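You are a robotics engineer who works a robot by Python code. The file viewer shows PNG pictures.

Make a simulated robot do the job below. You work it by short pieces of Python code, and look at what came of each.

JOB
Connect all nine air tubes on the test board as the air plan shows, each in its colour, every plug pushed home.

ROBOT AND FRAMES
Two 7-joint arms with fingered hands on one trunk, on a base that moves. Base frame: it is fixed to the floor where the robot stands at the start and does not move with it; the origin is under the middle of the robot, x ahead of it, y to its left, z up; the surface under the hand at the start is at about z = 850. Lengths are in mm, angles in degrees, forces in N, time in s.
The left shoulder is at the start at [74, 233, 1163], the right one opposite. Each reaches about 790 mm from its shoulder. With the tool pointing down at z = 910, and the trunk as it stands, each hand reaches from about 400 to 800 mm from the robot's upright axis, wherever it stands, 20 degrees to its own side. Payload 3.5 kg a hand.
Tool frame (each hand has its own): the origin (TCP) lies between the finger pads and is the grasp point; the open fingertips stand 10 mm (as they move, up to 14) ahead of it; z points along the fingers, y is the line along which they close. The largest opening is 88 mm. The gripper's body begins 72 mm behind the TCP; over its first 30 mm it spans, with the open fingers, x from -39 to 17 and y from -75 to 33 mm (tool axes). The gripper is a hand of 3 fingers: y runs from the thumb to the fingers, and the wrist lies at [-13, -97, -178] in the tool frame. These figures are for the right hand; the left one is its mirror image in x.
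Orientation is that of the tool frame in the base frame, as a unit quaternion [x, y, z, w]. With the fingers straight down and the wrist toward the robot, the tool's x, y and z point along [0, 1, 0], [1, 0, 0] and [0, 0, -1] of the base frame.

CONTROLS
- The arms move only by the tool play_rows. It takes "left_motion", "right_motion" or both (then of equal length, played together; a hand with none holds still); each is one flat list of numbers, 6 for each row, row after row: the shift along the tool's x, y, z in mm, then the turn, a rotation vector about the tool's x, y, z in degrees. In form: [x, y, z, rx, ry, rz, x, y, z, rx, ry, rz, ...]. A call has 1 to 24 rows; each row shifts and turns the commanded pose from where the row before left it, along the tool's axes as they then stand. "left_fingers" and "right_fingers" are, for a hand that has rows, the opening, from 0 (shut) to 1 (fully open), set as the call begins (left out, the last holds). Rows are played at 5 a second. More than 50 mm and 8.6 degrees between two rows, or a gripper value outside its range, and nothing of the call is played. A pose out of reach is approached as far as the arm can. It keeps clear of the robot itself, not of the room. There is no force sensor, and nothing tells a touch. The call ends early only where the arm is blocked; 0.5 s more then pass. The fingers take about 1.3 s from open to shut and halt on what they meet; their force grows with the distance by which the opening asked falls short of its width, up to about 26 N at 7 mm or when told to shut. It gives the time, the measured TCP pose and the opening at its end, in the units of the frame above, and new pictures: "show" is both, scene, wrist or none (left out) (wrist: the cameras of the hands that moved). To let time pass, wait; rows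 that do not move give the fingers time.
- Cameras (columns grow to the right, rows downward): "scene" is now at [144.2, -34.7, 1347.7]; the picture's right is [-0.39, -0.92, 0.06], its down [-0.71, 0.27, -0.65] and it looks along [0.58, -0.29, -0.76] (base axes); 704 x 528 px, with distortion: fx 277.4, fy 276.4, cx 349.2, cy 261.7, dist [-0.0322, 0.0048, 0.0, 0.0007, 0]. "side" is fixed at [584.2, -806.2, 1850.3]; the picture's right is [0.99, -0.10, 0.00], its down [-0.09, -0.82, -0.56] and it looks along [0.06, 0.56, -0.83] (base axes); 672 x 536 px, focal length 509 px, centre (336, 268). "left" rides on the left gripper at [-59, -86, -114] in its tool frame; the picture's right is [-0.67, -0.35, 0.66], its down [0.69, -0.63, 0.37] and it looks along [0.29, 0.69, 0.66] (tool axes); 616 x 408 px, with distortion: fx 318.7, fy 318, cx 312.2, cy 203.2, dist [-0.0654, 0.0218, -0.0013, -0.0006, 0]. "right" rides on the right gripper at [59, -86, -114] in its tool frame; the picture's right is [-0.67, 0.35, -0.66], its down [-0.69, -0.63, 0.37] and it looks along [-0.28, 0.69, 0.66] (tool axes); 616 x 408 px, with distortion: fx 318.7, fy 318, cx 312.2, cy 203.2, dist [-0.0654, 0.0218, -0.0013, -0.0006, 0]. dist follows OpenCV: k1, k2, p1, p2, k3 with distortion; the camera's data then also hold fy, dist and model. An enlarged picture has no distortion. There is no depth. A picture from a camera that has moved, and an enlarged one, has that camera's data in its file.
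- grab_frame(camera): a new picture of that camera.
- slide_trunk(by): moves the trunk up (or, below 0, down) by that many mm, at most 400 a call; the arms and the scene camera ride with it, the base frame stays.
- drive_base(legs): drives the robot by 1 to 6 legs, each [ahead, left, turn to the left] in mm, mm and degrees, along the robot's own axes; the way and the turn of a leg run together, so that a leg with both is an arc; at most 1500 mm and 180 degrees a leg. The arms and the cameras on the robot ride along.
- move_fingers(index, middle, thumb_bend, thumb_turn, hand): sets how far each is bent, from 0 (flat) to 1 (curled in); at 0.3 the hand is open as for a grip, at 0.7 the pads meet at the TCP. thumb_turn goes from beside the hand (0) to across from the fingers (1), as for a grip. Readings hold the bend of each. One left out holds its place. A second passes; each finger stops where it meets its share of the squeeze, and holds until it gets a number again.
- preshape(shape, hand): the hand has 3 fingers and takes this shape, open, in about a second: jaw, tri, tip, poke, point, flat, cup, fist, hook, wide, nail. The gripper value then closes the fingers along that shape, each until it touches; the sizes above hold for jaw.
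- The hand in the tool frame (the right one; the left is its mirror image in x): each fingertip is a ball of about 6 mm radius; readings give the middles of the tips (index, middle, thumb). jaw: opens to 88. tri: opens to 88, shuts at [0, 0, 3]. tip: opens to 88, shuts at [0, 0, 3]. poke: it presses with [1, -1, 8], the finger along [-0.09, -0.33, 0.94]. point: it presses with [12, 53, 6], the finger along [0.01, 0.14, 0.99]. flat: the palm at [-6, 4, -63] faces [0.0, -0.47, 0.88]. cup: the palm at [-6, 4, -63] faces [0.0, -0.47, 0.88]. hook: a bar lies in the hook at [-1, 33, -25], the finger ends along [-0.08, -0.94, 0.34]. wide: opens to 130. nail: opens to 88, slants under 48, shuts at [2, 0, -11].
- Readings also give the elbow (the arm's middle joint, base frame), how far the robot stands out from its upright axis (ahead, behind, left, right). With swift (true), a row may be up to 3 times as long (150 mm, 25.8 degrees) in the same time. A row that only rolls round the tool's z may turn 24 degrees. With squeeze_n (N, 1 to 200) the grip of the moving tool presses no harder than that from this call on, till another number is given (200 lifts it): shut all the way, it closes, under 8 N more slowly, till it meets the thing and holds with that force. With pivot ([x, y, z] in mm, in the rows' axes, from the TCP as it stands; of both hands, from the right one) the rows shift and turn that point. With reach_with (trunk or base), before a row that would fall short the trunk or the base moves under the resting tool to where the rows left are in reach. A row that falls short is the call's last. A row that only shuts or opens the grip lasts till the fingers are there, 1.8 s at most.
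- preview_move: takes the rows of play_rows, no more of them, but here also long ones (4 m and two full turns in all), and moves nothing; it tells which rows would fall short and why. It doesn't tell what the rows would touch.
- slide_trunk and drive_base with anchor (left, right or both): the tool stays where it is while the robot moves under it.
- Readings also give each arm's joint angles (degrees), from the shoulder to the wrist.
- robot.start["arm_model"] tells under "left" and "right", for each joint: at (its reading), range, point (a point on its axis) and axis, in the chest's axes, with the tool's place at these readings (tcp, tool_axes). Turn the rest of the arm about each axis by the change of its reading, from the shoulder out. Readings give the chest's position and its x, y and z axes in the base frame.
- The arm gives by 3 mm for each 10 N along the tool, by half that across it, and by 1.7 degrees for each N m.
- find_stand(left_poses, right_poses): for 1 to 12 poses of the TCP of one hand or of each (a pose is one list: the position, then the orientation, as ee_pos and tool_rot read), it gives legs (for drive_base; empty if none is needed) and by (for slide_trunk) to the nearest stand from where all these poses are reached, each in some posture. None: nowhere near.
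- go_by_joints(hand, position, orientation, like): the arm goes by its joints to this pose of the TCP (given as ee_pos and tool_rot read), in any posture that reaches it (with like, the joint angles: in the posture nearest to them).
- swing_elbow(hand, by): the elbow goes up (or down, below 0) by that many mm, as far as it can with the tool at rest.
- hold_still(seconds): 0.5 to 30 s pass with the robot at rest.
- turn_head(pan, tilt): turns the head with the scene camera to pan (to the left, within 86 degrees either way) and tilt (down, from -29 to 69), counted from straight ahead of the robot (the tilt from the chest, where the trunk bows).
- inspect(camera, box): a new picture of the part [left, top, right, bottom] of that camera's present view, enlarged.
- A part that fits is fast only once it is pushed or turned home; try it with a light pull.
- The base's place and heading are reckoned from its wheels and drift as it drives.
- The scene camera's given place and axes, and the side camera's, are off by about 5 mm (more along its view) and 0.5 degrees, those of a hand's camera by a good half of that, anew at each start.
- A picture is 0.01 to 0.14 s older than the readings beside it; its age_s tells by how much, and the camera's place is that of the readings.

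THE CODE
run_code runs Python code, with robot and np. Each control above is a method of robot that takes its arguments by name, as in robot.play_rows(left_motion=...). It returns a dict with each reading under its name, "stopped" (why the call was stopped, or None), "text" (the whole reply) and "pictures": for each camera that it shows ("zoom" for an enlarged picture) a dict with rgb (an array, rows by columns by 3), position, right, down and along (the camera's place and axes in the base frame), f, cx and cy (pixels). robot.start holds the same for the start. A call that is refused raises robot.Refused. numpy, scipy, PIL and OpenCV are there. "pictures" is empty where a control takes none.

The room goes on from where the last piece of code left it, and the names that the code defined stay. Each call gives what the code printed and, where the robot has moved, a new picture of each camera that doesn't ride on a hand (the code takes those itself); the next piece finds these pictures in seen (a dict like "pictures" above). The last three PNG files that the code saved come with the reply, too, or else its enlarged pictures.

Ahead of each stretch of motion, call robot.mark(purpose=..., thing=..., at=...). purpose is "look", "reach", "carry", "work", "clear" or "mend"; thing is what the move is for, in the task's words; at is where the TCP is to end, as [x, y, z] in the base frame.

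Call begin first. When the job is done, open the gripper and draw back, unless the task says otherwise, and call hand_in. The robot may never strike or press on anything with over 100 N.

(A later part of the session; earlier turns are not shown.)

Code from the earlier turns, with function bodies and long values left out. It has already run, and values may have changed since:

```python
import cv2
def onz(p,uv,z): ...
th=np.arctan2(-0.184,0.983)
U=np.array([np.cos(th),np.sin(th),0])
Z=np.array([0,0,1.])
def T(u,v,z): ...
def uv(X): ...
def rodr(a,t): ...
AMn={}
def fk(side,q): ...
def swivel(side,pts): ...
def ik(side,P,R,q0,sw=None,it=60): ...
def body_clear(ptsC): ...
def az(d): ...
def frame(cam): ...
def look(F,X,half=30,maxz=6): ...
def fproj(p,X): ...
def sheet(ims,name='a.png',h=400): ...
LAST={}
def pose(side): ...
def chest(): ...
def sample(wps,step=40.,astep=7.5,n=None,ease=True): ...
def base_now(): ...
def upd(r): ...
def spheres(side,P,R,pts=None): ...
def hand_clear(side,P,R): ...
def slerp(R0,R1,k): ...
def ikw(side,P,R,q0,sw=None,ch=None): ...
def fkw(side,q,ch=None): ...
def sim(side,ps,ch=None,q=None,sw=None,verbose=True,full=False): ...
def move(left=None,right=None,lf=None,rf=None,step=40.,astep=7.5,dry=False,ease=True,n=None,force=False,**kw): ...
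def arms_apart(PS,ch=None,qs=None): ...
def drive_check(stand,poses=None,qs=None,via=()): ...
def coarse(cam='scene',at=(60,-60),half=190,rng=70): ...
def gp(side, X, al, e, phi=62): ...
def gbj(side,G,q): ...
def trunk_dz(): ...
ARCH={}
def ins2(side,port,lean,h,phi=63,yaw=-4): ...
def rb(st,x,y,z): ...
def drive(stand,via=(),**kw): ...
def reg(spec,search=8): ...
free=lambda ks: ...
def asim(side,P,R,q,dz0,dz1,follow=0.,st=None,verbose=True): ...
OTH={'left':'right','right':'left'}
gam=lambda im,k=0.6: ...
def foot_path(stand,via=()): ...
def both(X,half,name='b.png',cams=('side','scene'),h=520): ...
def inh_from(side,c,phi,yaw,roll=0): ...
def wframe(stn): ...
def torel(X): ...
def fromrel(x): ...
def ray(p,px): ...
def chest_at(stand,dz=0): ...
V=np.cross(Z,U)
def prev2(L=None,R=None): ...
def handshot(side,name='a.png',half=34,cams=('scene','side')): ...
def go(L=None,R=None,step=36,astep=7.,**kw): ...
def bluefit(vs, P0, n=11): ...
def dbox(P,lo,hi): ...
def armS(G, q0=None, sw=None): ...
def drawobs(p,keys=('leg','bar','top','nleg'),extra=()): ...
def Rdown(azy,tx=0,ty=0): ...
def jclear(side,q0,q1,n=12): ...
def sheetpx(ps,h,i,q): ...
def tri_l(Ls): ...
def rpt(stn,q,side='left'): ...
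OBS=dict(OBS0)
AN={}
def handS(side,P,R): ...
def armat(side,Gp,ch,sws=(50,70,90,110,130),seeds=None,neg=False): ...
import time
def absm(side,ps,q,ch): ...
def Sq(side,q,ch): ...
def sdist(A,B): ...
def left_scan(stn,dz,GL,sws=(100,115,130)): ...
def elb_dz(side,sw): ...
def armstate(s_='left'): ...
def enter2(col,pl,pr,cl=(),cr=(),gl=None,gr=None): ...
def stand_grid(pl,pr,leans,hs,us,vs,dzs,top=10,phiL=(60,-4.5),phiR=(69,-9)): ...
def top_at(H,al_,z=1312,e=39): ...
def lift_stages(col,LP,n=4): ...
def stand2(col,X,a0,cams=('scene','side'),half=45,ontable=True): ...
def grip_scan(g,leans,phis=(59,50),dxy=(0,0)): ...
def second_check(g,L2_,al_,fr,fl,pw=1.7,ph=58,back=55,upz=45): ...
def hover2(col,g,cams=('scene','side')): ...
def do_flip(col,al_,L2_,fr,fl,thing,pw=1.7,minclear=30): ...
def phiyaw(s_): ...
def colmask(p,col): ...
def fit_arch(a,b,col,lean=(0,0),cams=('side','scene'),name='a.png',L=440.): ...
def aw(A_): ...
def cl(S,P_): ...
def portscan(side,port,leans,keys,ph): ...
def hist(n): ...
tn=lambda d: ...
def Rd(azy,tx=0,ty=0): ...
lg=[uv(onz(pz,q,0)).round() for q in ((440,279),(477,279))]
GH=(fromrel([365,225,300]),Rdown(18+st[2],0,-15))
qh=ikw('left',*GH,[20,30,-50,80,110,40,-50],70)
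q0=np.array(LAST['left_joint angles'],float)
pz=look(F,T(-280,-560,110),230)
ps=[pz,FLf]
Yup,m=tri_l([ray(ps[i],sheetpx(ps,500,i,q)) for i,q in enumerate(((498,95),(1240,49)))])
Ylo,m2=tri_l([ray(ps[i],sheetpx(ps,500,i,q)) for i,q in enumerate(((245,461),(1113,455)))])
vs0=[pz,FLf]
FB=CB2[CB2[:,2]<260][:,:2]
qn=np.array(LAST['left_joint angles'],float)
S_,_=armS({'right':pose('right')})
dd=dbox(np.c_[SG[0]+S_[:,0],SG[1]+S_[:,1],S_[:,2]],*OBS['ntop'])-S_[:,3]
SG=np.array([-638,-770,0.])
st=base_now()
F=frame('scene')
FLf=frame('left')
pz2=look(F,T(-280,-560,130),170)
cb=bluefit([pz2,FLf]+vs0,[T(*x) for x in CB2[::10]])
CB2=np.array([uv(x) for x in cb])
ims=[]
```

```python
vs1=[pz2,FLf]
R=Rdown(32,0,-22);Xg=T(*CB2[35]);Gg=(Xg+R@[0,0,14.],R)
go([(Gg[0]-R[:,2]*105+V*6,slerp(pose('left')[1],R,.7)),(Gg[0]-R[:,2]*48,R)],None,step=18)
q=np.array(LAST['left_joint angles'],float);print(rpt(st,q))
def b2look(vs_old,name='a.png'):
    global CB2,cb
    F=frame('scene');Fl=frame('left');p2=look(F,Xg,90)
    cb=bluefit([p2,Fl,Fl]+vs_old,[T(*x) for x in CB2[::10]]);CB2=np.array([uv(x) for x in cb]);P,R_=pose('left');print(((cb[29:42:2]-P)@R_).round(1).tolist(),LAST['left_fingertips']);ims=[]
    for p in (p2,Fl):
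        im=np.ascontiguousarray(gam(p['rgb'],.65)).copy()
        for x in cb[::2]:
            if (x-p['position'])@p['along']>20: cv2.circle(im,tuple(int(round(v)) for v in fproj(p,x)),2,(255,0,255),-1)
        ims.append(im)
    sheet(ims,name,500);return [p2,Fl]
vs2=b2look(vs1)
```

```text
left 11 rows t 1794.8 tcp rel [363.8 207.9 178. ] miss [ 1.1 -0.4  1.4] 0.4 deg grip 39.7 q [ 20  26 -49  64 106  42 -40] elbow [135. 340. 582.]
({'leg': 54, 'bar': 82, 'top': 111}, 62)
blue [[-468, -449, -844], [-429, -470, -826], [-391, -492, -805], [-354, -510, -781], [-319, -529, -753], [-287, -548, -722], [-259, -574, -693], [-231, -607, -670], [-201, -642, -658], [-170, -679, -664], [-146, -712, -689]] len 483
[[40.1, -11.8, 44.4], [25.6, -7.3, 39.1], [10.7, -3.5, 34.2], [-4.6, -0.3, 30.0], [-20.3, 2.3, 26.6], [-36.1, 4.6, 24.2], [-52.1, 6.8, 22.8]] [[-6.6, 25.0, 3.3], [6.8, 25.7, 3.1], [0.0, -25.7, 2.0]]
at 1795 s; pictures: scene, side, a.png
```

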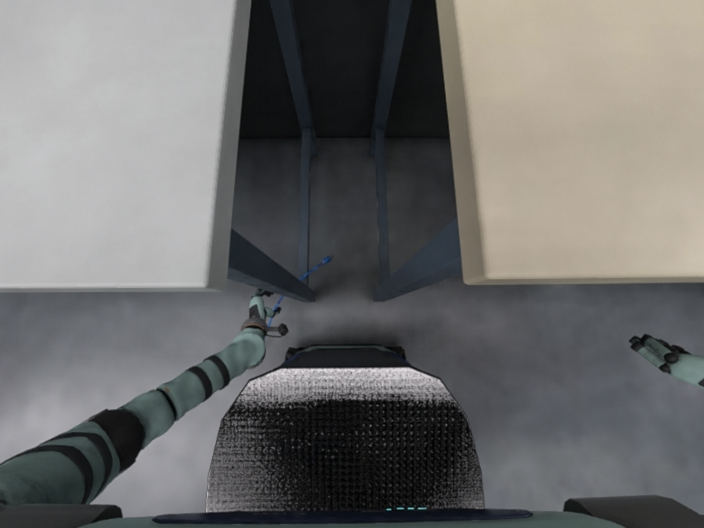

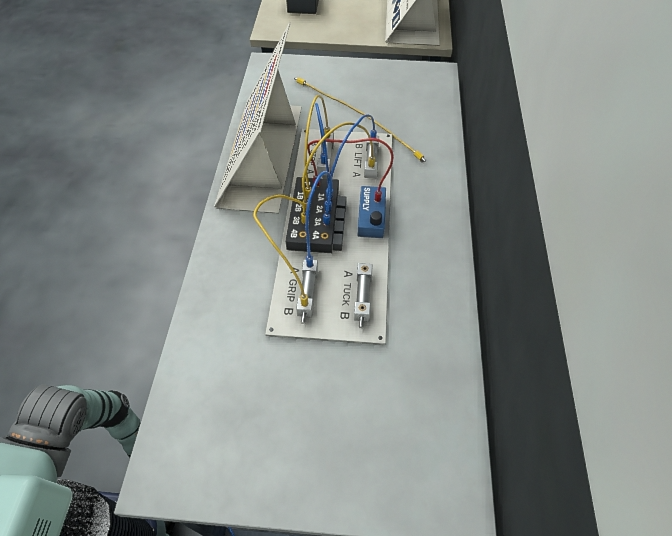

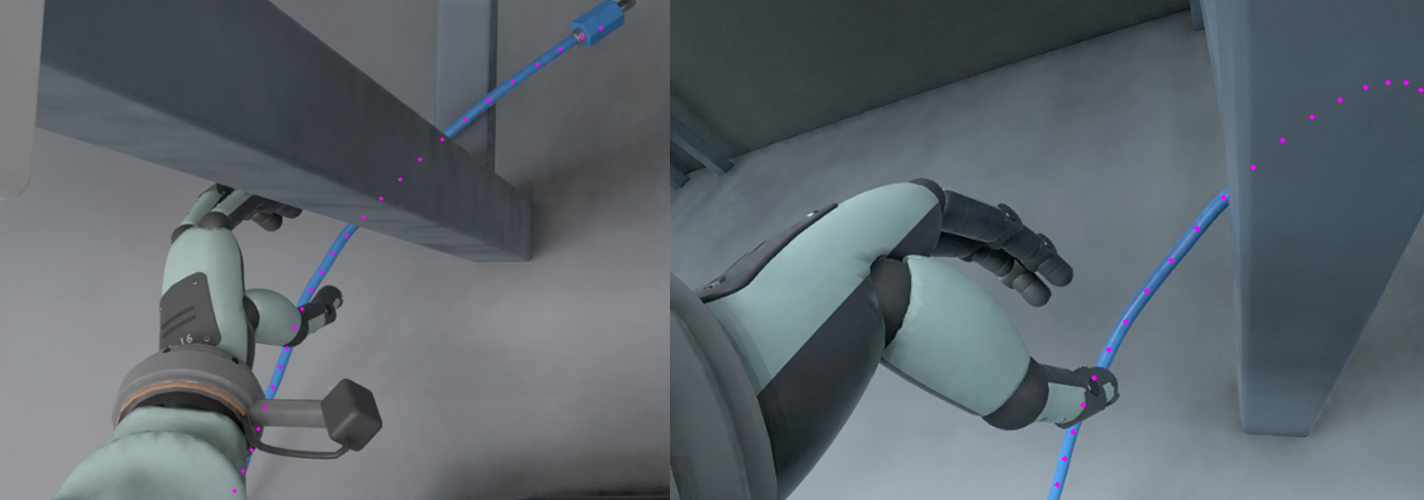

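```python
P,R=pose('left')
go([(P+R@[0,-1.3,47.],R)],None,step=12);print(rpt(st,np.array(LAST['left_joint angles'],float)))
vs3=b2look(vs1+vs2[1:],'b.png');P,R=pose('left');loc=(cb-P)@R;k=np.argmin(np.abs(loc[25:45,0]))+25;print(loc[k])
if abs(loc[k][1])<8 and -24<loc[k][2]<-9:
    r=upd(robot.play_rows(left_motion=[0.]*6,left_fingers=0.,squeeze_n=6));print(LAST['left_grip_width'],LAST['left_fingertips'],LAST['left_bend'])
    handshot('left','a.png',half=45)
```

```text
left 7 rows t 1796.5 tcp rel [371.8 194.2 133.5] miss [-0.1  1.7 -0.8] 0.0 deg grip 39.7 q [ 29  16 -54  38  93  40 -18] elbow [175. 283. 563.]
({'leg': 38, 'bar': 68, 'top': 107}, 62)
blue [[-468, -449, -844], [-432, -470, -819], [-395, -492, -798], [-356, -510, -776], [-319, -529, -751], [-286, -549, -722], [-259, -575, -692], [-231, -607, -669], [-201, -643, -657], [-170, -680, -663], [-146, -712, -689]] len 484
[[37.2, -10.6, -2.5], [22.7, -6.1, -7.7], [7.9, -2.5, -12.9], [-7.3, 0.4, -17.7], [-22.8, 2.8, -21.4], [-38.6, 4.9, -24.0], [-54.6, 7.0, -25.4]] [[-6.6, 25.0, 3.3], [6.8, 25.7, 3.1], [0.0, -25.7, 2.0]]
[  0.33  -0.94 -15.38]
0.0 [[-8.6, -0.3, 2.9], [6.9, -0.4, 4.8], [0.0, -6.7, 4.2]] [0.71, 0.71, 0.7, 1.0]
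at 1799 s; pictures: scene, side, b.png, a.png
```

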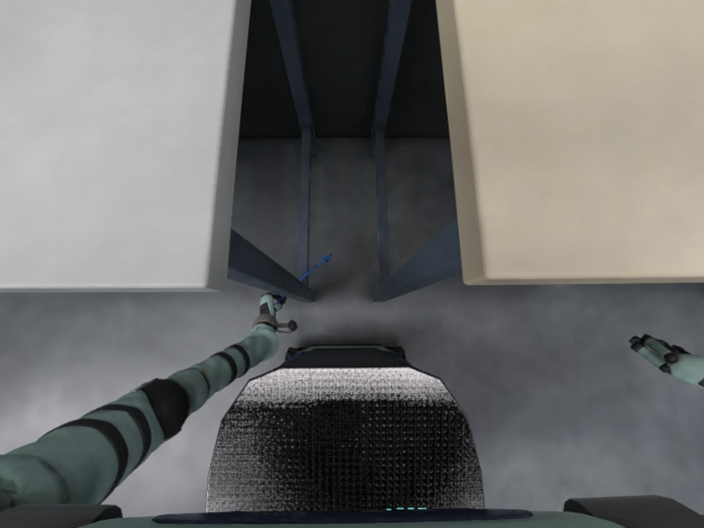

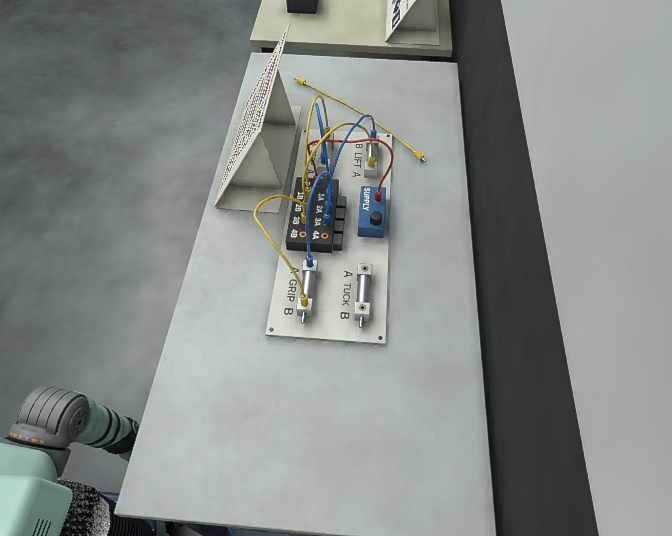

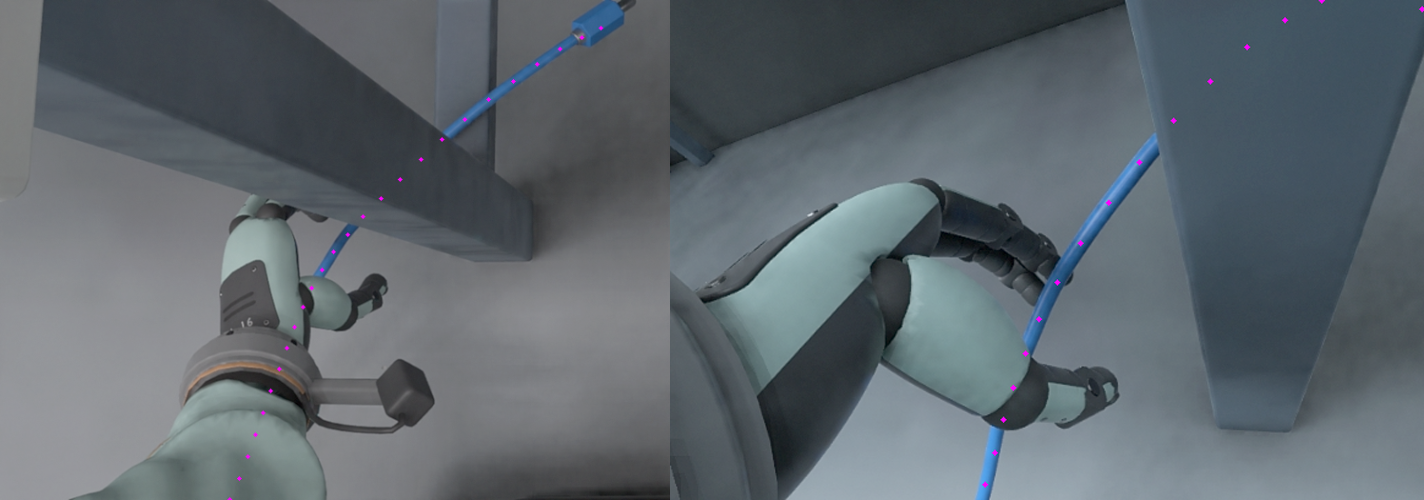

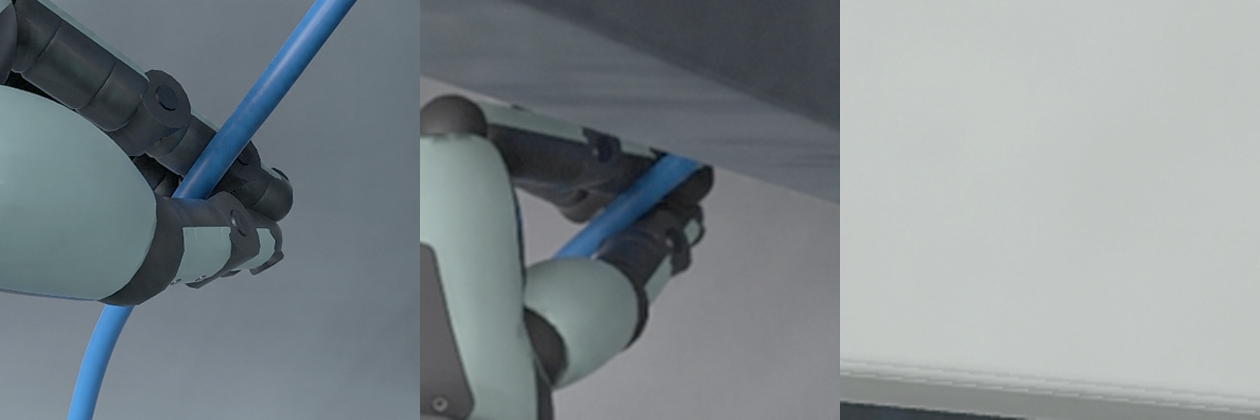

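```python
robot.mark(purpose='carry',thing='blue tube, from the crossbar back onto the bench',at=[float(v) for v in T(-320,-470,400)])
WL=[(T(-268,-563,175),Rdown(32,0,-18)),(T(-276,-548,260),Rdown(30,0,-8)),(T(-292,-520,340),Rdown(25,0,0))]
q=np.array(LAST['left_joint angles'],float)
for G in WL: q=ikw('left',*G,q);print(q.round(),rpt(st,q))
go(WL,None,step=14,squeeze_n=8);print(LAST['left_fingertips'],rpt(st,np.array(LAST['left_joint angles'],float)))
F=frame('scene');pz=look(F,T(-280,-540,220),220);sheet([gam(pz['rgb'],.65),gam(frame('left')['rgb'],.65)],'a.png',480)
```

```text
[ 20.  22. -44.  63. 110.  42. -50.] ({'leg': 46, 'bar': 74, 'top': 111}, 62)
[ 12.  32. -43.  94. 126.  64. -90.] ({'leg': 49, 'bar': 117, 'top': 114}, 62)
[   7.   42.  -41.  116.  129.   81. -110.] ({'leg': 66, 'bar': 196, 'top': 115}, 62)
left 20 rows t 1803.6 tcp rel [342.5 243.4 338.8] miss [-0.8 -0.7 -1.2] 0.2 deg grip 0.0 q [   9   44  -44  117  128   83 -108] elbow [ 99. 432. 642.]
[[-6.7, 1.1, 2.7], [9.4, -1.5, 4.0], [-0.1, -2.8, 3.1]] ({'leg': 68, 'bar': 199, 'top': 115}, 62)
at 1805 s; pictures: scene, side, a.png
```

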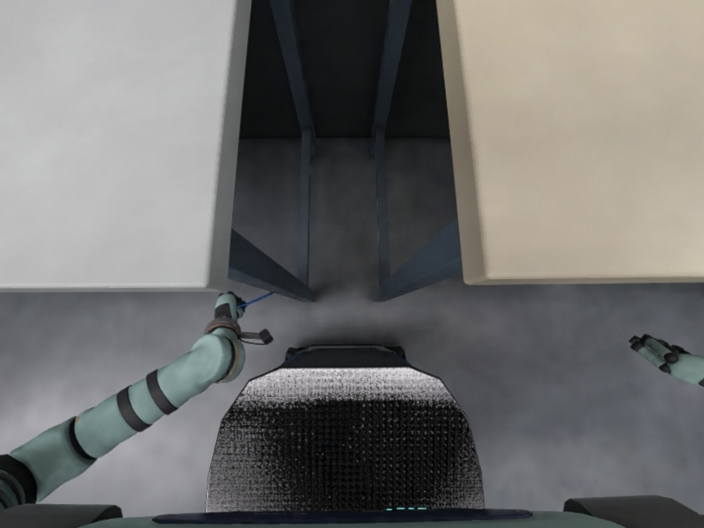

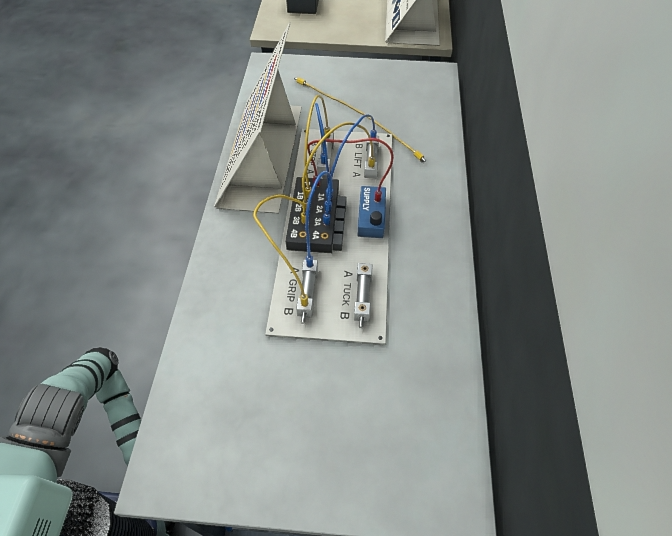

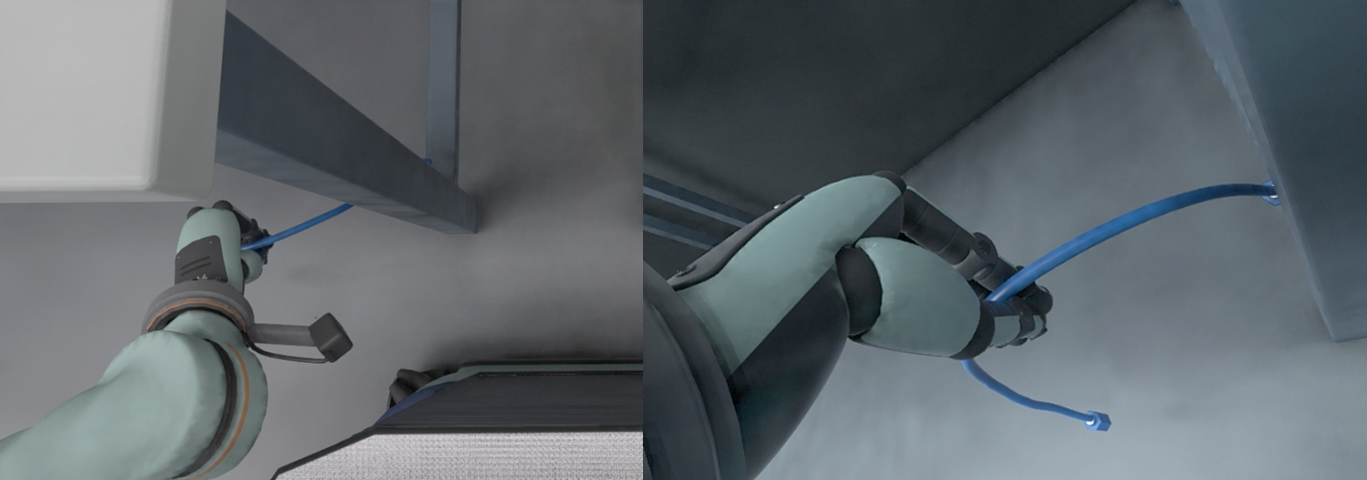

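```python
WL=[(T(-288,-470,370),Rdown(25,0,0)),(T(-285,-425,390),Rdown(15,0,0))]
go(WL,None,step=14);print(LAST['left_fingertips'],rpt(st,np.array(LAST['left_joint angles'],float)))
Fl=frame('left');a1=gam(Fl['rgb'],.65)
m=colmask(Fl,'b');print('blue px',m.sum())
if m.sum()>500:
    drive((-900,-740,0));st=base_now();o_,Rb_=wframe(st)
sheet([a1,gam(frame('left')['rgb'],.65)],'a.png',420)
Rdn=lambda az_,tx=0,ty=0:Rdown(az_+st[2],tx,ty)
WL=[(fromrel([400,330,480]),Rdn(-25,0,0)),(fromrel([440,310,620]),Rdn(-65,-4,0)),(fromrel([470,290,760]),Rdn(-90,-8,0))]
PS=move(left=WL,dry=True,step=25);print(prev2(WL))
```

```text
left 11 rows t 1810.5 tcp rel [349.6 339.6 390.7] miss [-0.6  0.5  0.7] 0.3 deg grip 0.0 q [  1  69 -35 125 144  64 -98] elbow [115. 511. 747.]
[[-6.7, 1.1, 2.7], [9.4, -1.5, 4.0], [-0.1, -2.8, 3.1]] ({'leg': 130, 'bar': 292, 'top': 117}, 62)
blue px 5897
t 1814.2 base [-901.92 -742.51    0.52] L [-550.36 -398.82  392.2 ] R [ -622.79 -1242.22   554.  ]
sim left rows 19 stand 344 table 999 board 299 lim 0 body 195 err 19.0 dq 43 (part 3) q [118. 116. -89. 119. 164. -76. -54.] sw 84
every row is in reach
at 1816 s; pictures: scene, side, a.png
```

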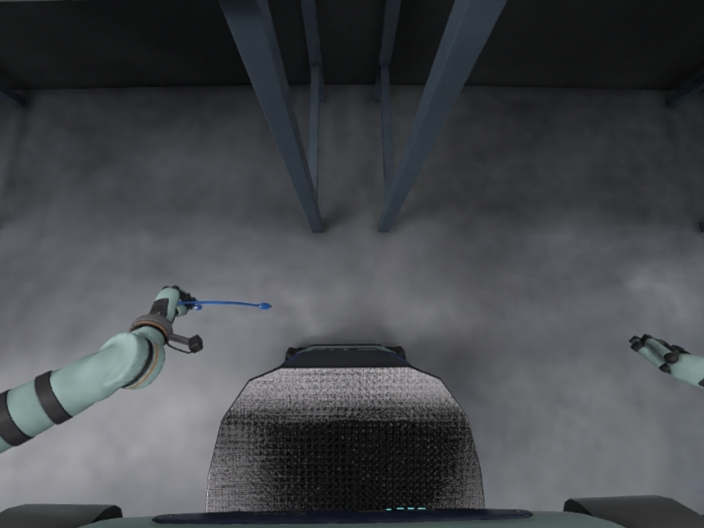

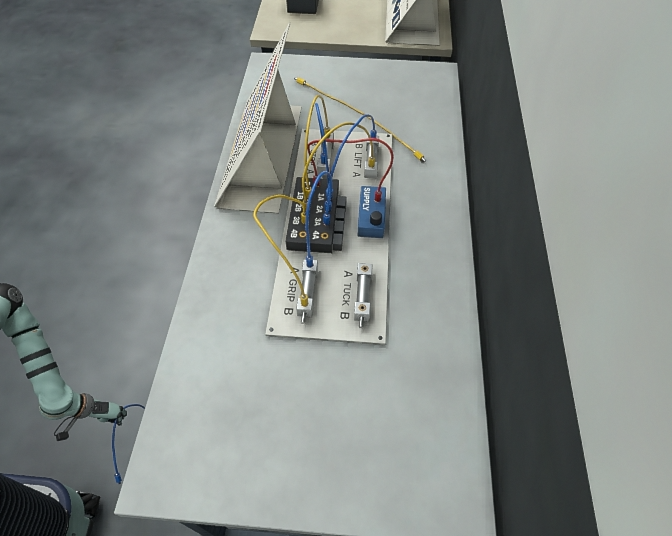

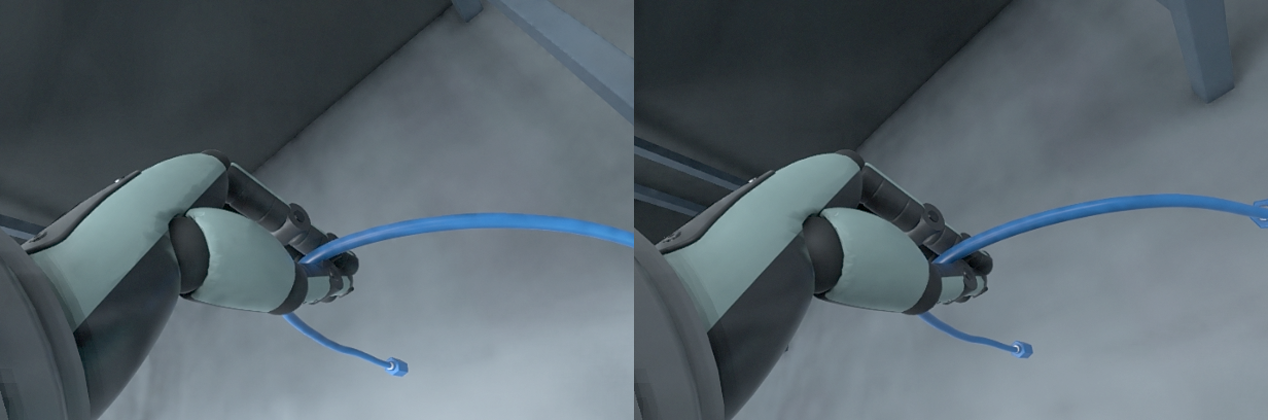

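```python
q0=np.array(LAST['left_joint angles'],float);ch=chest()
for pos,az_ in (([400,300,430],-10),([400,300,430],-30),([420,280,480],-30)):
    Gt=(fromrel(pos),Rdn(az_,0,0));qt=ikw('left',*Gt,[30,70,-55,125,10,-40,70],75);out=[]
    for k in np.linspace(0,1,7):
        P,R=fkw('left',q0*(1-k)+qt*k,ch);Rr=Rb_.T@R;out.append((*torel(P).round().astype(int).tolist(),int(np.degrees(np.arccos(-R[2,2]))),int(np.degrees(np.arcsin(R[2,0])))))
    print(pos,az_,qt.round(),out)
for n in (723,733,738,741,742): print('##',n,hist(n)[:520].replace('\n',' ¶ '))
```

```text
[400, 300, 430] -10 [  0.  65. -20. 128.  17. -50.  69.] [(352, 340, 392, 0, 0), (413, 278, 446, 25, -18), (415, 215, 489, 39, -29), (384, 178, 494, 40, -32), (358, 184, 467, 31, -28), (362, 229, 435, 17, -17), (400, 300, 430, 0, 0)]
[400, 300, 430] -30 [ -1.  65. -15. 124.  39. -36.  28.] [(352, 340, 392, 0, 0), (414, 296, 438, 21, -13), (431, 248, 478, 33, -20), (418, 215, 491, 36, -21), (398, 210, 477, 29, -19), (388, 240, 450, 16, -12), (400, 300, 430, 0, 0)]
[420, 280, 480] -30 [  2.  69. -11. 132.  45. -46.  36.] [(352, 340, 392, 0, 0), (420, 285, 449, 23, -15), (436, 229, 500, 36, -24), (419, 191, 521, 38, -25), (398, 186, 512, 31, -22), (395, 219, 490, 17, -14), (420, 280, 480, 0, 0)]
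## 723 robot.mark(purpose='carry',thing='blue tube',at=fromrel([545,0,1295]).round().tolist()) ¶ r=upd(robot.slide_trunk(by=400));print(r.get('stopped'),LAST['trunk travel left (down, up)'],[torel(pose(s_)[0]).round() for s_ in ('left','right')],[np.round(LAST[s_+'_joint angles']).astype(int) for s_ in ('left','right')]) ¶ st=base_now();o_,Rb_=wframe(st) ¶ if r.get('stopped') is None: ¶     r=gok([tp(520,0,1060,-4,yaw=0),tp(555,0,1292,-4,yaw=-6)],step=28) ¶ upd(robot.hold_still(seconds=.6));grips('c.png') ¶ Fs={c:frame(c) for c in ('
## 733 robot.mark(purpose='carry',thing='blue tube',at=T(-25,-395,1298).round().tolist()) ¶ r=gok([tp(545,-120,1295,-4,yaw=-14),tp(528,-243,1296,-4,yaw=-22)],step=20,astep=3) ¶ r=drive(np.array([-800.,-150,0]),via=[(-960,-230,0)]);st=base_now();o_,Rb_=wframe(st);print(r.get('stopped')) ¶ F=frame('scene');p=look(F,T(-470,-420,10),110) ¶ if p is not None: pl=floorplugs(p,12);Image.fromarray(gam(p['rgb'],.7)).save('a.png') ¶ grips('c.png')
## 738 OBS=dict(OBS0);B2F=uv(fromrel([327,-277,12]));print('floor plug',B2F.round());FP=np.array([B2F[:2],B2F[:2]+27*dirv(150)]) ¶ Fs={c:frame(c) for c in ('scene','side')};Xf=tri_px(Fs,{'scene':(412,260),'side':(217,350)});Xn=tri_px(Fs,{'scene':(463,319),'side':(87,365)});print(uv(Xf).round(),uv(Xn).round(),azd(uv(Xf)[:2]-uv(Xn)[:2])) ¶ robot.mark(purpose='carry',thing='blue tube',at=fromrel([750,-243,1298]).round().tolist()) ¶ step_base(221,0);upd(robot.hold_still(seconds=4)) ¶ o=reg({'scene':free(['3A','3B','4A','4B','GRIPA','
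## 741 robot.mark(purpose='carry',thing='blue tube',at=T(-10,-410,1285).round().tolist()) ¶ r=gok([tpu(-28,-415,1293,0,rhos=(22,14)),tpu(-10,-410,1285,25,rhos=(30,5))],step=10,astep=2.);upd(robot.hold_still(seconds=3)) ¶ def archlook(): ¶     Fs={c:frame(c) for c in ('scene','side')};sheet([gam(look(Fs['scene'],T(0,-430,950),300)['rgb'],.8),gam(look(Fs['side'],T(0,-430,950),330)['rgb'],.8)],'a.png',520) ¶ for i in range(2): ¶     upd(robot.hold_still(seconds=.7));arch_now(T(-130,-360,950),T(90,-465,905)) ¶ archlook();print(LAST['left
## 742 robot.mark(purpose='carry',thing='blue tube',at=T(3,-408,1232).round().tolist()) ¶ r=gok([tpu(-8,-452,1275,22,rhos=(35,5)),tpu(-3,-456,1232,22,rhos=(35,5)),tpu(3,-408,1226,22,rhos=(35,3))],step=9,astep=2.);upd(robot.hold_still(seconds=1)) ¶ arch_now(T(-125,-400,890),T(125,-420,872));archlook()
at 1816 s; pictures: none, as the robot has not moved
```

```python
sw0=swivel('left',fk('left',q0)[2]);print(sw0)
best=[]
for az_ in (-20,-35,-50,-65):
  for tx in (0,-12,-22):
    Gt=(fromrel([410,330,430]),Rdn(az_,tx,0));qa=ikw('left',*Gt,q0,sw0);qb=ikw('left',*Gt,[0,65,-15,124,39,-36,28],sw0);mx=0
    for k in np.linspace(0,1,7):
        P,R=fkw('left',qa*(1-k)+qb*k,ch);mx=max(mx,abs(np.degrees(np.arcsin(R[2,0]))))
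    print(az_,tx,qa.round().astype(int).tolist(),qb.round().astype(int).tolist(),round(mx))
```

```text
86.34976350763073
ik miss 77.9
-20 0 [1, 75, -20, 124, 164, 34, -138] [1, 75, -21, 123, 21, -33, 58] 16
-20 -12 [-5, 71, -20, 120, 149, 21, -105] [-5, 71, -20, 120, -20, -21, 86] 11
-20 -22 [-7, 68, -21, 116, 100, 22, -62] [-7, 68, -22, 116, -69, -22, 129] 9
ik miss 171.8
-35 0 [0, 77, -17, 125, 164, 29, -166] [1, 76, -18, 119, 47, -24, 18] 38
ik miss 127.6
-35 -12 [-5, 73, -17, 116, 164, 5, -154] [-5, 72, -16, 115, 43, -4, 6] 28
-35 -22 [-7, 69, -17, 110, 26, 12, 12] [-6, 69, -17, 110, 26, 12, 11] 0
ik miss 203.5
-50 0 [-2, 79, -12, 125, 164, 19, -172] [4, 76, -18, 115, 84, -26, -26] 45
-50 -12 [-1, 74, -16, 109, 130, -19, -80] [-1, 74, -16, 109, 130, -19, -80] 0
ik miss 22.4
ik miss 22.4
-50 -22 [-2, 71, -17, 103, 164, -27, -118] [-2, 71, -17, 103, 164, -27, -118] 4
-65 0 [8, 77, -20, 110, 107, -35, -53] [8, 77, -20, 110, 107, -35, -53] 0
-65 -12 [5, 75, -18, 104, 139, -36, -87] [5, 75, -18, 104, 139, -36, -87] 0
-65 -22 [5, 72, -20, 97, 163, -44, -107] [5, 72, -20, 97, 163, -44, -107] 0
at 1816 s; pictures: none, as the robot has not moved
```

```python
WL=[(fromrel([390,335,410]),Rdn(0,-20,0)),(fromrel([410,330,430]),Rdn(-22,-28,0)),(fromrel([420,325,450]),Rdn(-48,-28,0)),(fromrel([430,310,520]),Rdn(-75,-20,0)),(fromrel([430,280,660]),Rdn(-90,-10,0))]
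PS=move(left=WL,dry=True,step=22,astep=6);t=prev2(WL);print(t)
q,w=sim('left',PS['left'],full=True,verbose=False)
if w[3]>10 and w[5]<2 and t.startswith('every'):
    go(WL,None,step=22,astep=6)
    a1=gam(frame('left')['rgb'],.65);print(LAST['left_fingertips'])
    r=upd(robot.slide_trunk(by=400));print(r.get('stopped'),LAST['trunk travel left (down, up)'],trunk_dz(),torel(pose('left')[0]).round(),torel(pose('right')[0]).round(),LAST['left_joint angles'],LAST['right_joint angles'])
    sheet([a1,gam(frame('left')['rgb'],.65)],'a.png',400)
```

```text
sim left rows 25 stand 363 table 999 board 334 lim 18 body 188 err 0.2 dq 12 (part 16) q [ 58. 118. -53. 126. -36.  52.  68.] sw 106
every row is in reach
left 29 rows t 1825.7 tcp rel [427.8 281.6 657.8] miss [-2.1  1.7 -2.2] 0.3 deg grip 0.0 q [ 53 120 -50 127 -33  51  65] elbow [226. 509. 984.]
[[-6.7, 1.1, 2.7], [9.4, -1.5, 4.0], [-0.1, -2.8, 3.1]]
None [-401.0, 54.0] 177.0 [ 429.  280. 1057.] [ 275. -503.  952.] [46.1, 73.5, -56.7, 89.5, -69.8, 73.6, 76.4] [-6.2, 100.3, -52.1, 98.6, 11.3, 35.0, -12.3]
at 1832 s; pictures: scene, side, a.png
```

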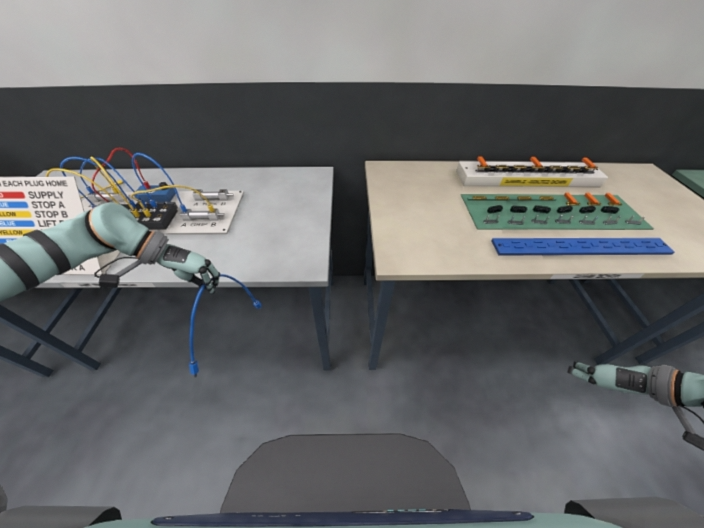

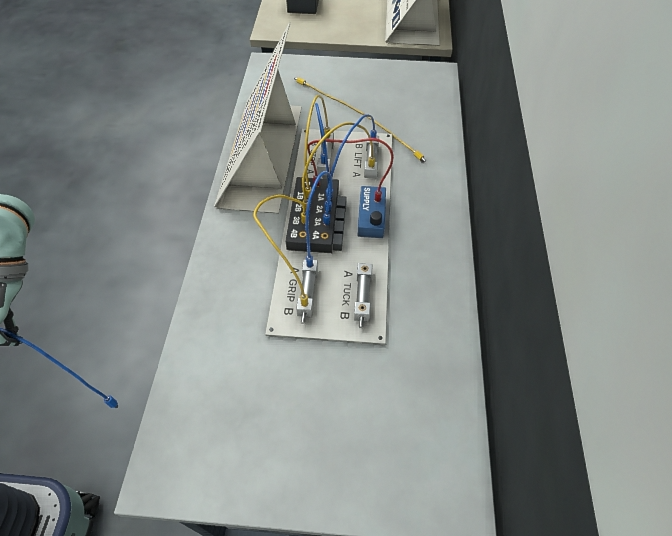

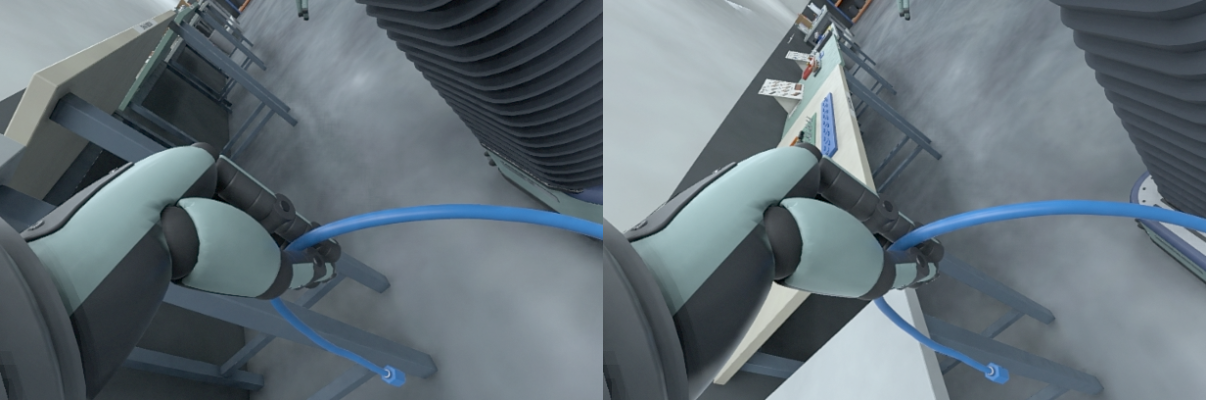

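```python
INH={'left':inh_from('left',[-20.3,-5.2,0.8],62,-6),'right':inh_from('right',[22.5,-6.1,-2.2],71,-9)}
AW={'3A':aw(ARCH['3A','GRIPA']),'Y1':aw(ARCH['3B','GRIPB']),'n4A':aw(AN['4A','TUCKB'])}
def eval4A(stn,dz,GL,GR,sws=(60,95,130)):
    ch=chest_at(np.array(stn,float),dz);pc,Rc=ch;r=armat('right',GR,ch,seeds=[[40,50,-40,60,-40,60,-10]],sws=(75,))
    if r is None or r[2]['elb']<28: return []
    out=[];q=np.array([70,10,-80,50,40,-100,60.]);lim_=AMn['left']['lim']
    for sw in sws:
        q1,e=ik('left',Rc.T@(GL[0]-pc),Rc.T@GL[1],q,sw,60)
        if e>.7 or q1[5]>0: continue
        q=q1;pts=fk('left',q)[2];S=spheres('left',*GL,pts@Rc.T+pc)
        out.append(dict(sw=sw,q=q.round().astype(int).tolist(),lim=int(np.minimum(q-lim_[:,0],lim_[:,1]-q).min()),Y1=cl(S,AW['Y1']),b3=cl(S[16:],AW['3A']),apart=int(sdist(S,r[3])),low=int((S[16:,2]-S[16:,3]).min()-849),body=int(body_clear(pts)),relb=r[2]['elb']))
    return out
t0=time.time();res=[]
for ll,lr in ((312,228),):
  GL=ins2('left','4A',ll,-15,58,-6);GR=ins2('right','TUCKB',lr,-15,66,-8)
  for v_ in (-330,-430,-530):
    for h_ in (-10,5,20):
      for dz in (-70,-10):
        for o in eval4A((-555,v_,h_),dz,GL,GR): res.append((v_,h_,dz,o))
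for x in res:
    o=x[3]
    if o['q'][3]>25 and o['q'][5]>-135: print(x[:3],*o.values())
print(time.time()-t0,len(res),sdist(handS('left',*GL),handS('right',*GR)))
```

```text
3.6393659114837646 1 18.57916733412943
at 1832 s; pictures: none, as the robot has not moved
```

```python
LSEED=[[70,10,-80,50,40,-100,60.],[80,20,-50,50,60,-100,20.],[90,20,-100,50,80,-100,90.]]
def left4A(stn,dz,GL,sws=(40,80,120)):
    ch=chest_at(np.array(stn,float),dz);pc,Rc=ch;out=[];lim_=AMn['left']['lim'];q=None
    for sw in sws:
        for q0 in ([q] if q is not None else [])+LSEED[:2]:
            q1,e=ik('left',Rc.T@(GL[0]-pc),Rc.T@GL[1],np.array(q0,float),sw,60)
            if e<.7 and q1[5]<0: break
        else: continue
        q=q1;pts=fk('left',q)[2];S=spheres('left',*GL,pts@Rc.T+pc)
        out.append((sw,q.round().astype(int).tolist(),'lim',int(np.minimum(q-lim_[:,0],lim_[:,1]-q).min()),'Y1',cl(S,AW['Y1']),'3A',cl(S[16:],AW['3A']),'low',int((S[16:,2]-S[16:,3]).min()-849)))
    return out
t0=time.time();GL=ins2('left','4A',312,-15,58,-6);print(uv(GL[0]+GL[1]@[13,-97,-178.]).round(),[ (fk('left',np.array([0,0,0,2,0,0,0.]))[2][i]).round().tolist() for i in (1,3,5)])
for stn,dz in (((-555,-430,0),-70),((-555,-530,0),-70),((-555,-430,-20),-40),((-555,-330,-20),-40),((-570,-400,-40),0),((-555,-560,-10),-100)):
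    print(stn,dz,uv(chest_at(np.array(stn,float),dz)[0]+chest_at(np.array(stn,float),dz)[1]@fk('left',np.zeros(7))[2][1]).round());[print('    ',*o) for o in left4A(stn,dz,GL)]
for lr in (205,220,235):
  GR=ins2('right','TUCKB',lr,-15,66,-8)
  for stn,dz in (((-555,-330,0),-70),((-555,-430,0),-70),((-555,-330,-15),-70),((-555,-330,15),-30)):
    r=armat('right',GR,chest_at(np.array(stn,float),dz),seeds=[[40,50,-40,60,-40,60,-10]],sws=(75,));print(lr,stn,dz,None if r is None else (r[1].round().tolist(),r[2]['lim']))
print(time.time()-t0)
```

```text
[  48. -227. 1020.] [[37.0, 241.0, 1.0], [66.0, 241.0, -300.0], [48.0, 241.0, -587.0]]
(-555, -430, 0) -70 [-481. -190. 1060.]
     120 [105, 50, -105, 72, 123, -153, 129] lim 11 Y1 -21 3A -12 low 125
(-555, -530, 0) -70 [-481. -290. 1060.]
     40 [62, 38, -15, 69, 34, -153, 75] lim 11 Y1 -31 3A 11 low 31
     120 [104, 60, -108, 70, 102, -132, 107] lim 32 Y1 -30 3A 3 low 125
(-555, -430, -20) -40 [-412. -227. 1094.]
     120 [99, 80, -113, 92, 121, -147, 136] lim 17 Y1 6 3A -14 low 125
(-555, -330, -20) -40 [-412. -127. 1094.]
(-570, -400, -40) 0 [-377. -249. 1140.]
     120 [57, 100, -84, 97, 115, -141, 137] lim 22 Y1 14 3A -12 low 125
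(-555, -560, -10) -100 [-426. -339. 1023.]
     120 [121, 83, -127, 86, 102, -126, 105] lim 19 Y1 -23 3A 7 low 125
205 (-555, -330, 0) -70 ([81.0, 27.0, -57.0, 67.0, -84.0, 24.0, 72.0], 50)
205 (-555, -430, 0) -70 ([89.0, 10.0, -58.0, 47.0, -81.0, 22.0, 68.0], 32)
205 (-555, -330, -15) -70 ([96.0, -4.0, -56.0, 24.0, -54.0, 39.0, 27.0], 18)
205 (-555, -330, 15) -30 ([64.0, 46.0, -53.0, 82.0, -96.0, 16.0, 88.0], 62)
220 (-555, -330, 0) -70 ([85.0, 24.0, -57.0, 51.0, -55.0, 46.0, 28.0], 47)
220 (-555, -430, 0) -70 ([97.0, 1.0, -56.0, 16.0, -50.0, 52.0, 15.0], 14)
220 (-555, -330, -15) -70 None
220 (-555, -330, 15) -30 ([67.0, 45.0, -53.0, 70.0, -52.0, 36.0, 31.0], 67)
235 (-555, -330, 0) -70 None
235 (-555, -430, 0) -70 None
235 (-555, -330, -15) -70 None
235 (-555, -330, 15) -30 ([73.0, 40.0, -55.0, 50.0, -49.0, 65.0, 7.0], 48)
2.2284059524536133
at 1832 s; pictures: none, as the robot has not moved
```

```python
INH['right']=inh_from('right',[20.5,-4.8,0.8],62,-5)
for ln in (268,276,284):
  for ph in (52,58,63):
    G_=ins2('right','4A',ln,-20,ph,-5);S=handS('right',*G_)[:16];print(ln,ph,hand_clear('right',*G_),'3A',cl(S,AW['3A']),'from above +25u',min(cl(S+np.r_[U*25+Z*dz,0],AW['3A']) for dz in range(30,220,15)),uv(G_[0]+G_[1]@[-13,-97,-178.]).round())
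GR=ins2('right','4A',275,-18,57,-5);t0=time.time()
RS2=[[60,45,-50,50,-50,70,0],[40,50,-40,60,-40,60,-10]]
for stn in ((-565,-250,25),(-565,-330,25),(-570,-250,40),(-570,-330,40),(-570,-410,40),(-570,-350,55)):
  for dz in (-50,20):
    r=armat('right',GR,chest_at(np.array(stn,float),dz),seeds=RS2,sws=(85,));print(stn,dz,None if r is None else (r[1].round().tolist(),r[2]['lim'],'Y1',cl(r[3],AW['Y1'])))
print(time.time()-t0)
F=frame('scene');Fl=frame('left');Fs_=frame('side');P,R=pose('left')
Xl=tri_l([ray(F,(257,303)),ray(Fs_,(111,402))]);print('long plug rel hand',(Xl[0]-P)@Rb_,Xl[1])
```

```text
268 52 board 18 (part 14) stand 189 3A 26 from above +25u -4 [ 117. -186. 1030.]
268 58 board 12 (part 0) stand 194 3A 21 from above +25u -2 [ 116. -201. 1017.]
268 63 board 1 (part 0) stand 198 3A 14 from above +25u -2 [ 116. -212. 1005.]
276 52 board 18 (part 14) stand 192 3A 24 from above +25u -2 [ 134. -172. 1030.]
276 58 board 12 (part 0) stand 197 3A 23 from above +25u 0 [ 135. -187. 1017.]
276 63 board 1 (part 0) stand 201 3A 16 from above +25u 0 [ 136. -198. 1005.]
284 52 board 17 (part 14) stand 196 3A 21 from above +25u -1 [ 148. -156. 1030.]
284 58 board 12 (part 0) stand 201 3A 25 from above +25u 1 [ 152. -170. 1017.]
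284 63 board 1 (part 0) stand 205 3A 20 from above +25u 3 [ 154. -182. 1005.]
(-565, -250, 25) -50 ([86.0, 36.0, -66.0, 38.0, -64.0, 108.0, -14.0], 36, 'Y1', 24)
(-565, -250, 25) 20 None
(-565, -330, 25) -50 None
(-565, -330, 25) 20 None
(-570, -250, 40) -50 ([70.0, 65.0, -58.0, 67.0, -55.0, 94.0, -4.0], 64, 'Y1', 35)
(-570, -250, 40) 20 ([65.0, 51.0, -60.0, 47.0, -62.0, 101.0, -17.0], 44, 'Y1', 35)
(-570, -330, 40) -50 ([79.0, 51.0, -64.0, 51.0, -56.0, 94.0, -5.0], 48, 'Y1', 35)
(-570, -330, 40) 20 None
(-570, -410, 40) -50 None
(-570, -410, 40) 20 None
(-570, -350, 55) -50 ([60.0, 74.0, -51.0, 69.0, -50.0, 85.0, 1.0], 67, 'Y1', 35)
(-570, -350, 55) 20 ([56.0, 60.0, -53.0, 52.0, -56.0, 91.0, -10.0], 49, 'Y1', 35)
0.8156368732452393
long plug rel hand [ 103.44  -20.47 -219.93] [1.4, 1.4]
at 1834 s; pictures: none, as the robot has not moved
```

```python
STX=np.array([-562,-520,5.]);DZX=5
WL=[(fromrel([470,180,1130]),Rdn(-90,-6,0)),(fromrel([500,70,1165]),Rdn(-92,0,0))]
GRw=gp('right',rb(st,500,-200,1040),212+st[2],-90,56);WR=[(fromrel([380,-400,1030]),slerp(pose('right')[1],GRw[1],.5)),GRw]
ch1=chest_at(st,DZX);Q={s_:asim(s_,*pose(s_),np.array(LAST[s_+'_joint angles'],float),trunk_dz(),DZX) for s_ in OTH}
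PS={'left':sample([pose('left')]+WL,30,7,14),'right':sample([pose('right')]+WR,30,7,14)};ok=True
for s_ in PS:
    m,q=absm(s_,PS[s_],Q[s_],ch1);print(s_,m,q.round());ok&=m['lim']>8 and m['err']<2 and m['body']>40
    if s_=='right': S=Sq('right',q,ch1);print('right lowest',(S[:,2]-S[:,3]).min())
print('apart',arms_apart(PS,ch1,Q))
if ok:
    robot.mark(purpose='carry',thing='blue tube (4A - TUCK B), to the bench',at=[float(v) for v in T(-70,-410,1165)])
    upd(robot.slide_trunk(by=DZX-trunk_dz(),anchor='both'));print(trunk_dz())
    go(WL,WR,step=26,right_fingers=0.25);drive_check(STX)
    sheet([gam(frame('left')['rgb'],.65)],'a.png',400)
```

```text
asim left stand 399 err 0.0 lim 42 body 304 [ 62.  91. -45. 102. -65.  86.  88.]
asim right stand 315 err 0.0 lim 6 body 283 [ -2. 141. -65. 117.  31.  64. -32.]
left {'lim': 42, 'q6': 86, 'q6max': 97, 'stand': 314, 'body': 252, 'err': 0, 'elb': 81} [101.  53. -58.  81. -88.  97. 114.]
right {'lim': 0, 'q6': 53, 'q6max': 69, 'stand': 160, 'body': 250, 'err': 1, 'elb': 102} [-43. 147.  26. 102.  28.  53. -25.]
right lowest 1031.796081931688
apart 235.81275296047508
at 1834 s; pictures: none, as the robot has not moved
```

```python
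GRw=gp('right',rb(st,490,-210,1050),212+st[2],-90,56)
qr=ikw('right',*GRw,[40,50,-40,80,-40,50,0],75);q0=np.array(LAST['right_joint angles'],float);print(qr.round(),jclear('right',q0,qr,6).tolist())
Q={'left':asim('left',*pose('left'),np.array(LAST['left_joint angles'],float),trunk_dz(),DZX),'right':asim('right',*GRw,qr,trunk_dz(),DZX)}
print('apart',arms_apart({'left':PS['left'],'right':[GRw]},ch1,Q))
robot.mark(purpose='carry',thing='blue tube (4A - TUCK B), to the bench',at=[float(v) for v in T(-70,-410,1165)])
gbj('right',GRw,qr)
upd(robot.slide_trunk(by=DZX-trunk_dz(),anchor='both'));print(trunk_dz())
go(WL,None,step=26);drive_check(STX);print(LAST['right_fingertips'])
sheet([gam(frame('left')['rgb'],.65)],'a.png',400)
```

```text
[ 32.  57. -39.  89. -72.  57.  24.] [[272, -502, 956, 316, 333], [318, -448, 960, 281, 334], [358, -395, 971, 242, 327], [395, -344, 985, 208, 316], [430, -295, 1002, 184, 302], [463, -248, 1022, 170, 288], [496, -203, 1047, 172, 275]]
asim left stand 399 err 0.0 lim 42 body 304 [ 62.  91. -45. 102. -65.  86.  88.]
asim right stand 173 err 0.2 lim 34 body 273 [ 43.  77. -26. 110. -68.  59.  48.]
apart 240.02571450286314
right t 1836.2 at [-404.72 -939.83 1047.1 ] q [ 32  58 -41  91 -70  56  24] elbow [ -733. -1214.  1198.]
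5.0
left 13 rows t 1843.5 tcp rel [ 499.4   68.9 1163.3] miss [-0.7 -1.1 -1.7] 0.6 deg grip 0.0 q [100  54 -57  84 -88  96 116] elbow [ 333.  367. 1237.]
drive [[350.0, 206.0, 4.0]] stand/board/lowest {'left': (194, 276, 1108), 'right': (149, 387, 1041)}
[[1.8, 16.8, -10.2], [-6.4, -3.3, -40.1], [1.2, -17.1, -10.9]]
at 1844 s; pictures: scene, side, a.png
```

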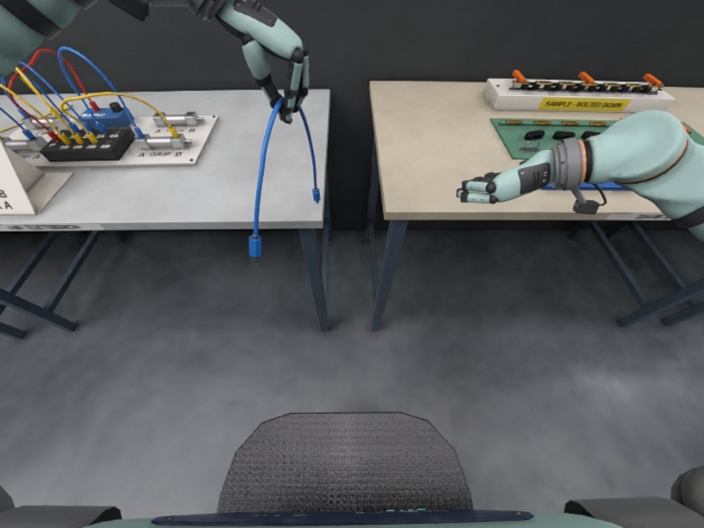

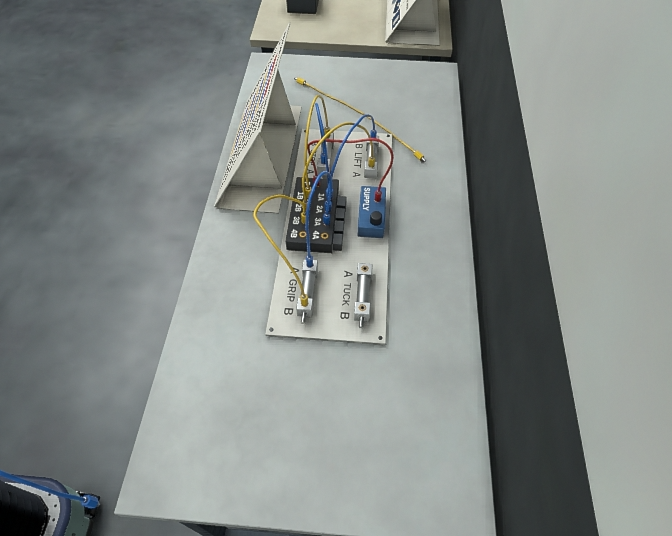

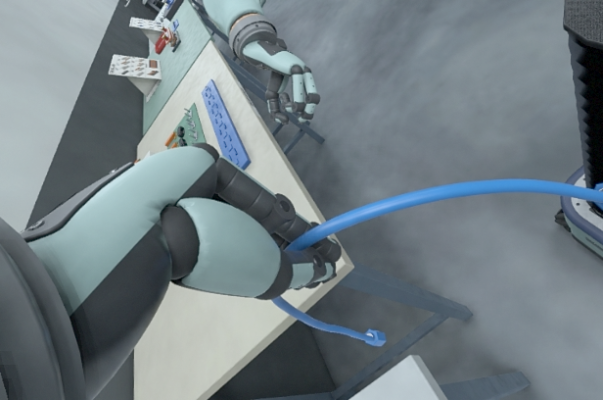

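```python
FP=np.array([[-268,-620.],[-268,-657.],[-270,-866.]]);print(foot_path(STX))
drive(STX)
coarse('scene',at=(60,-120),half=260,rng=45)
o=reg({'scene':free(['TUCKA','TUCKB','4A','4B'])});st=base_now();o_,Rb_=wframe(st);Rth=rodr(Z,th);print(st)
OBS['leg']=((-268,-642,0),(-231,-605,700));OBS['top']=((-300,-678,815),(385,717,850));OBS['nleg']=((-270,-888,0),(-232,-851,860))
P,R=pose('left');X0=P+Rb_@[103,-10,-222.]
g=stand2('b',X0,az(5)*np.sin(.3)-Z*np.cos(.3),half=55,ontable=False)
both(P-Z*120,220,'b.png')
```

```text
[49]
t 1858.1 base [-561.24 -515.85    5.12] L [ -70.49 -398.91 1163.2 ] R [ -47.4  -669.08 1046.6 ]
coarse: score 1.5 turn -0.5 du -7 dv 3
base [-556.56 -511.99    4.57] rings 4 max res 0.13
[('scene', 'TUCKA'), ('scene', 'TUCKB'), ('scene', '4A'), ('scene', '4B')] ZB 895.37 [ -64.71 -399.78 1163.2 ] [ -44.23 -670.17 1046.6 ]
[-556.56 -511.99    4.57]
 [  42.28 -406.66  966.52] a [0.175, 0.057, -0.983] tip [  47.09 -405.09  939.59] inl 0.62 n 34 sc 5.3 sd [1.45 0.53 2.01] [0.7  0.67 1.67] off [[0.0, 0.0], [-0.0, -0.7]]
tilt 11 toward az 18
at 1866 s; pictures: scene, side, a.png, b.png
```

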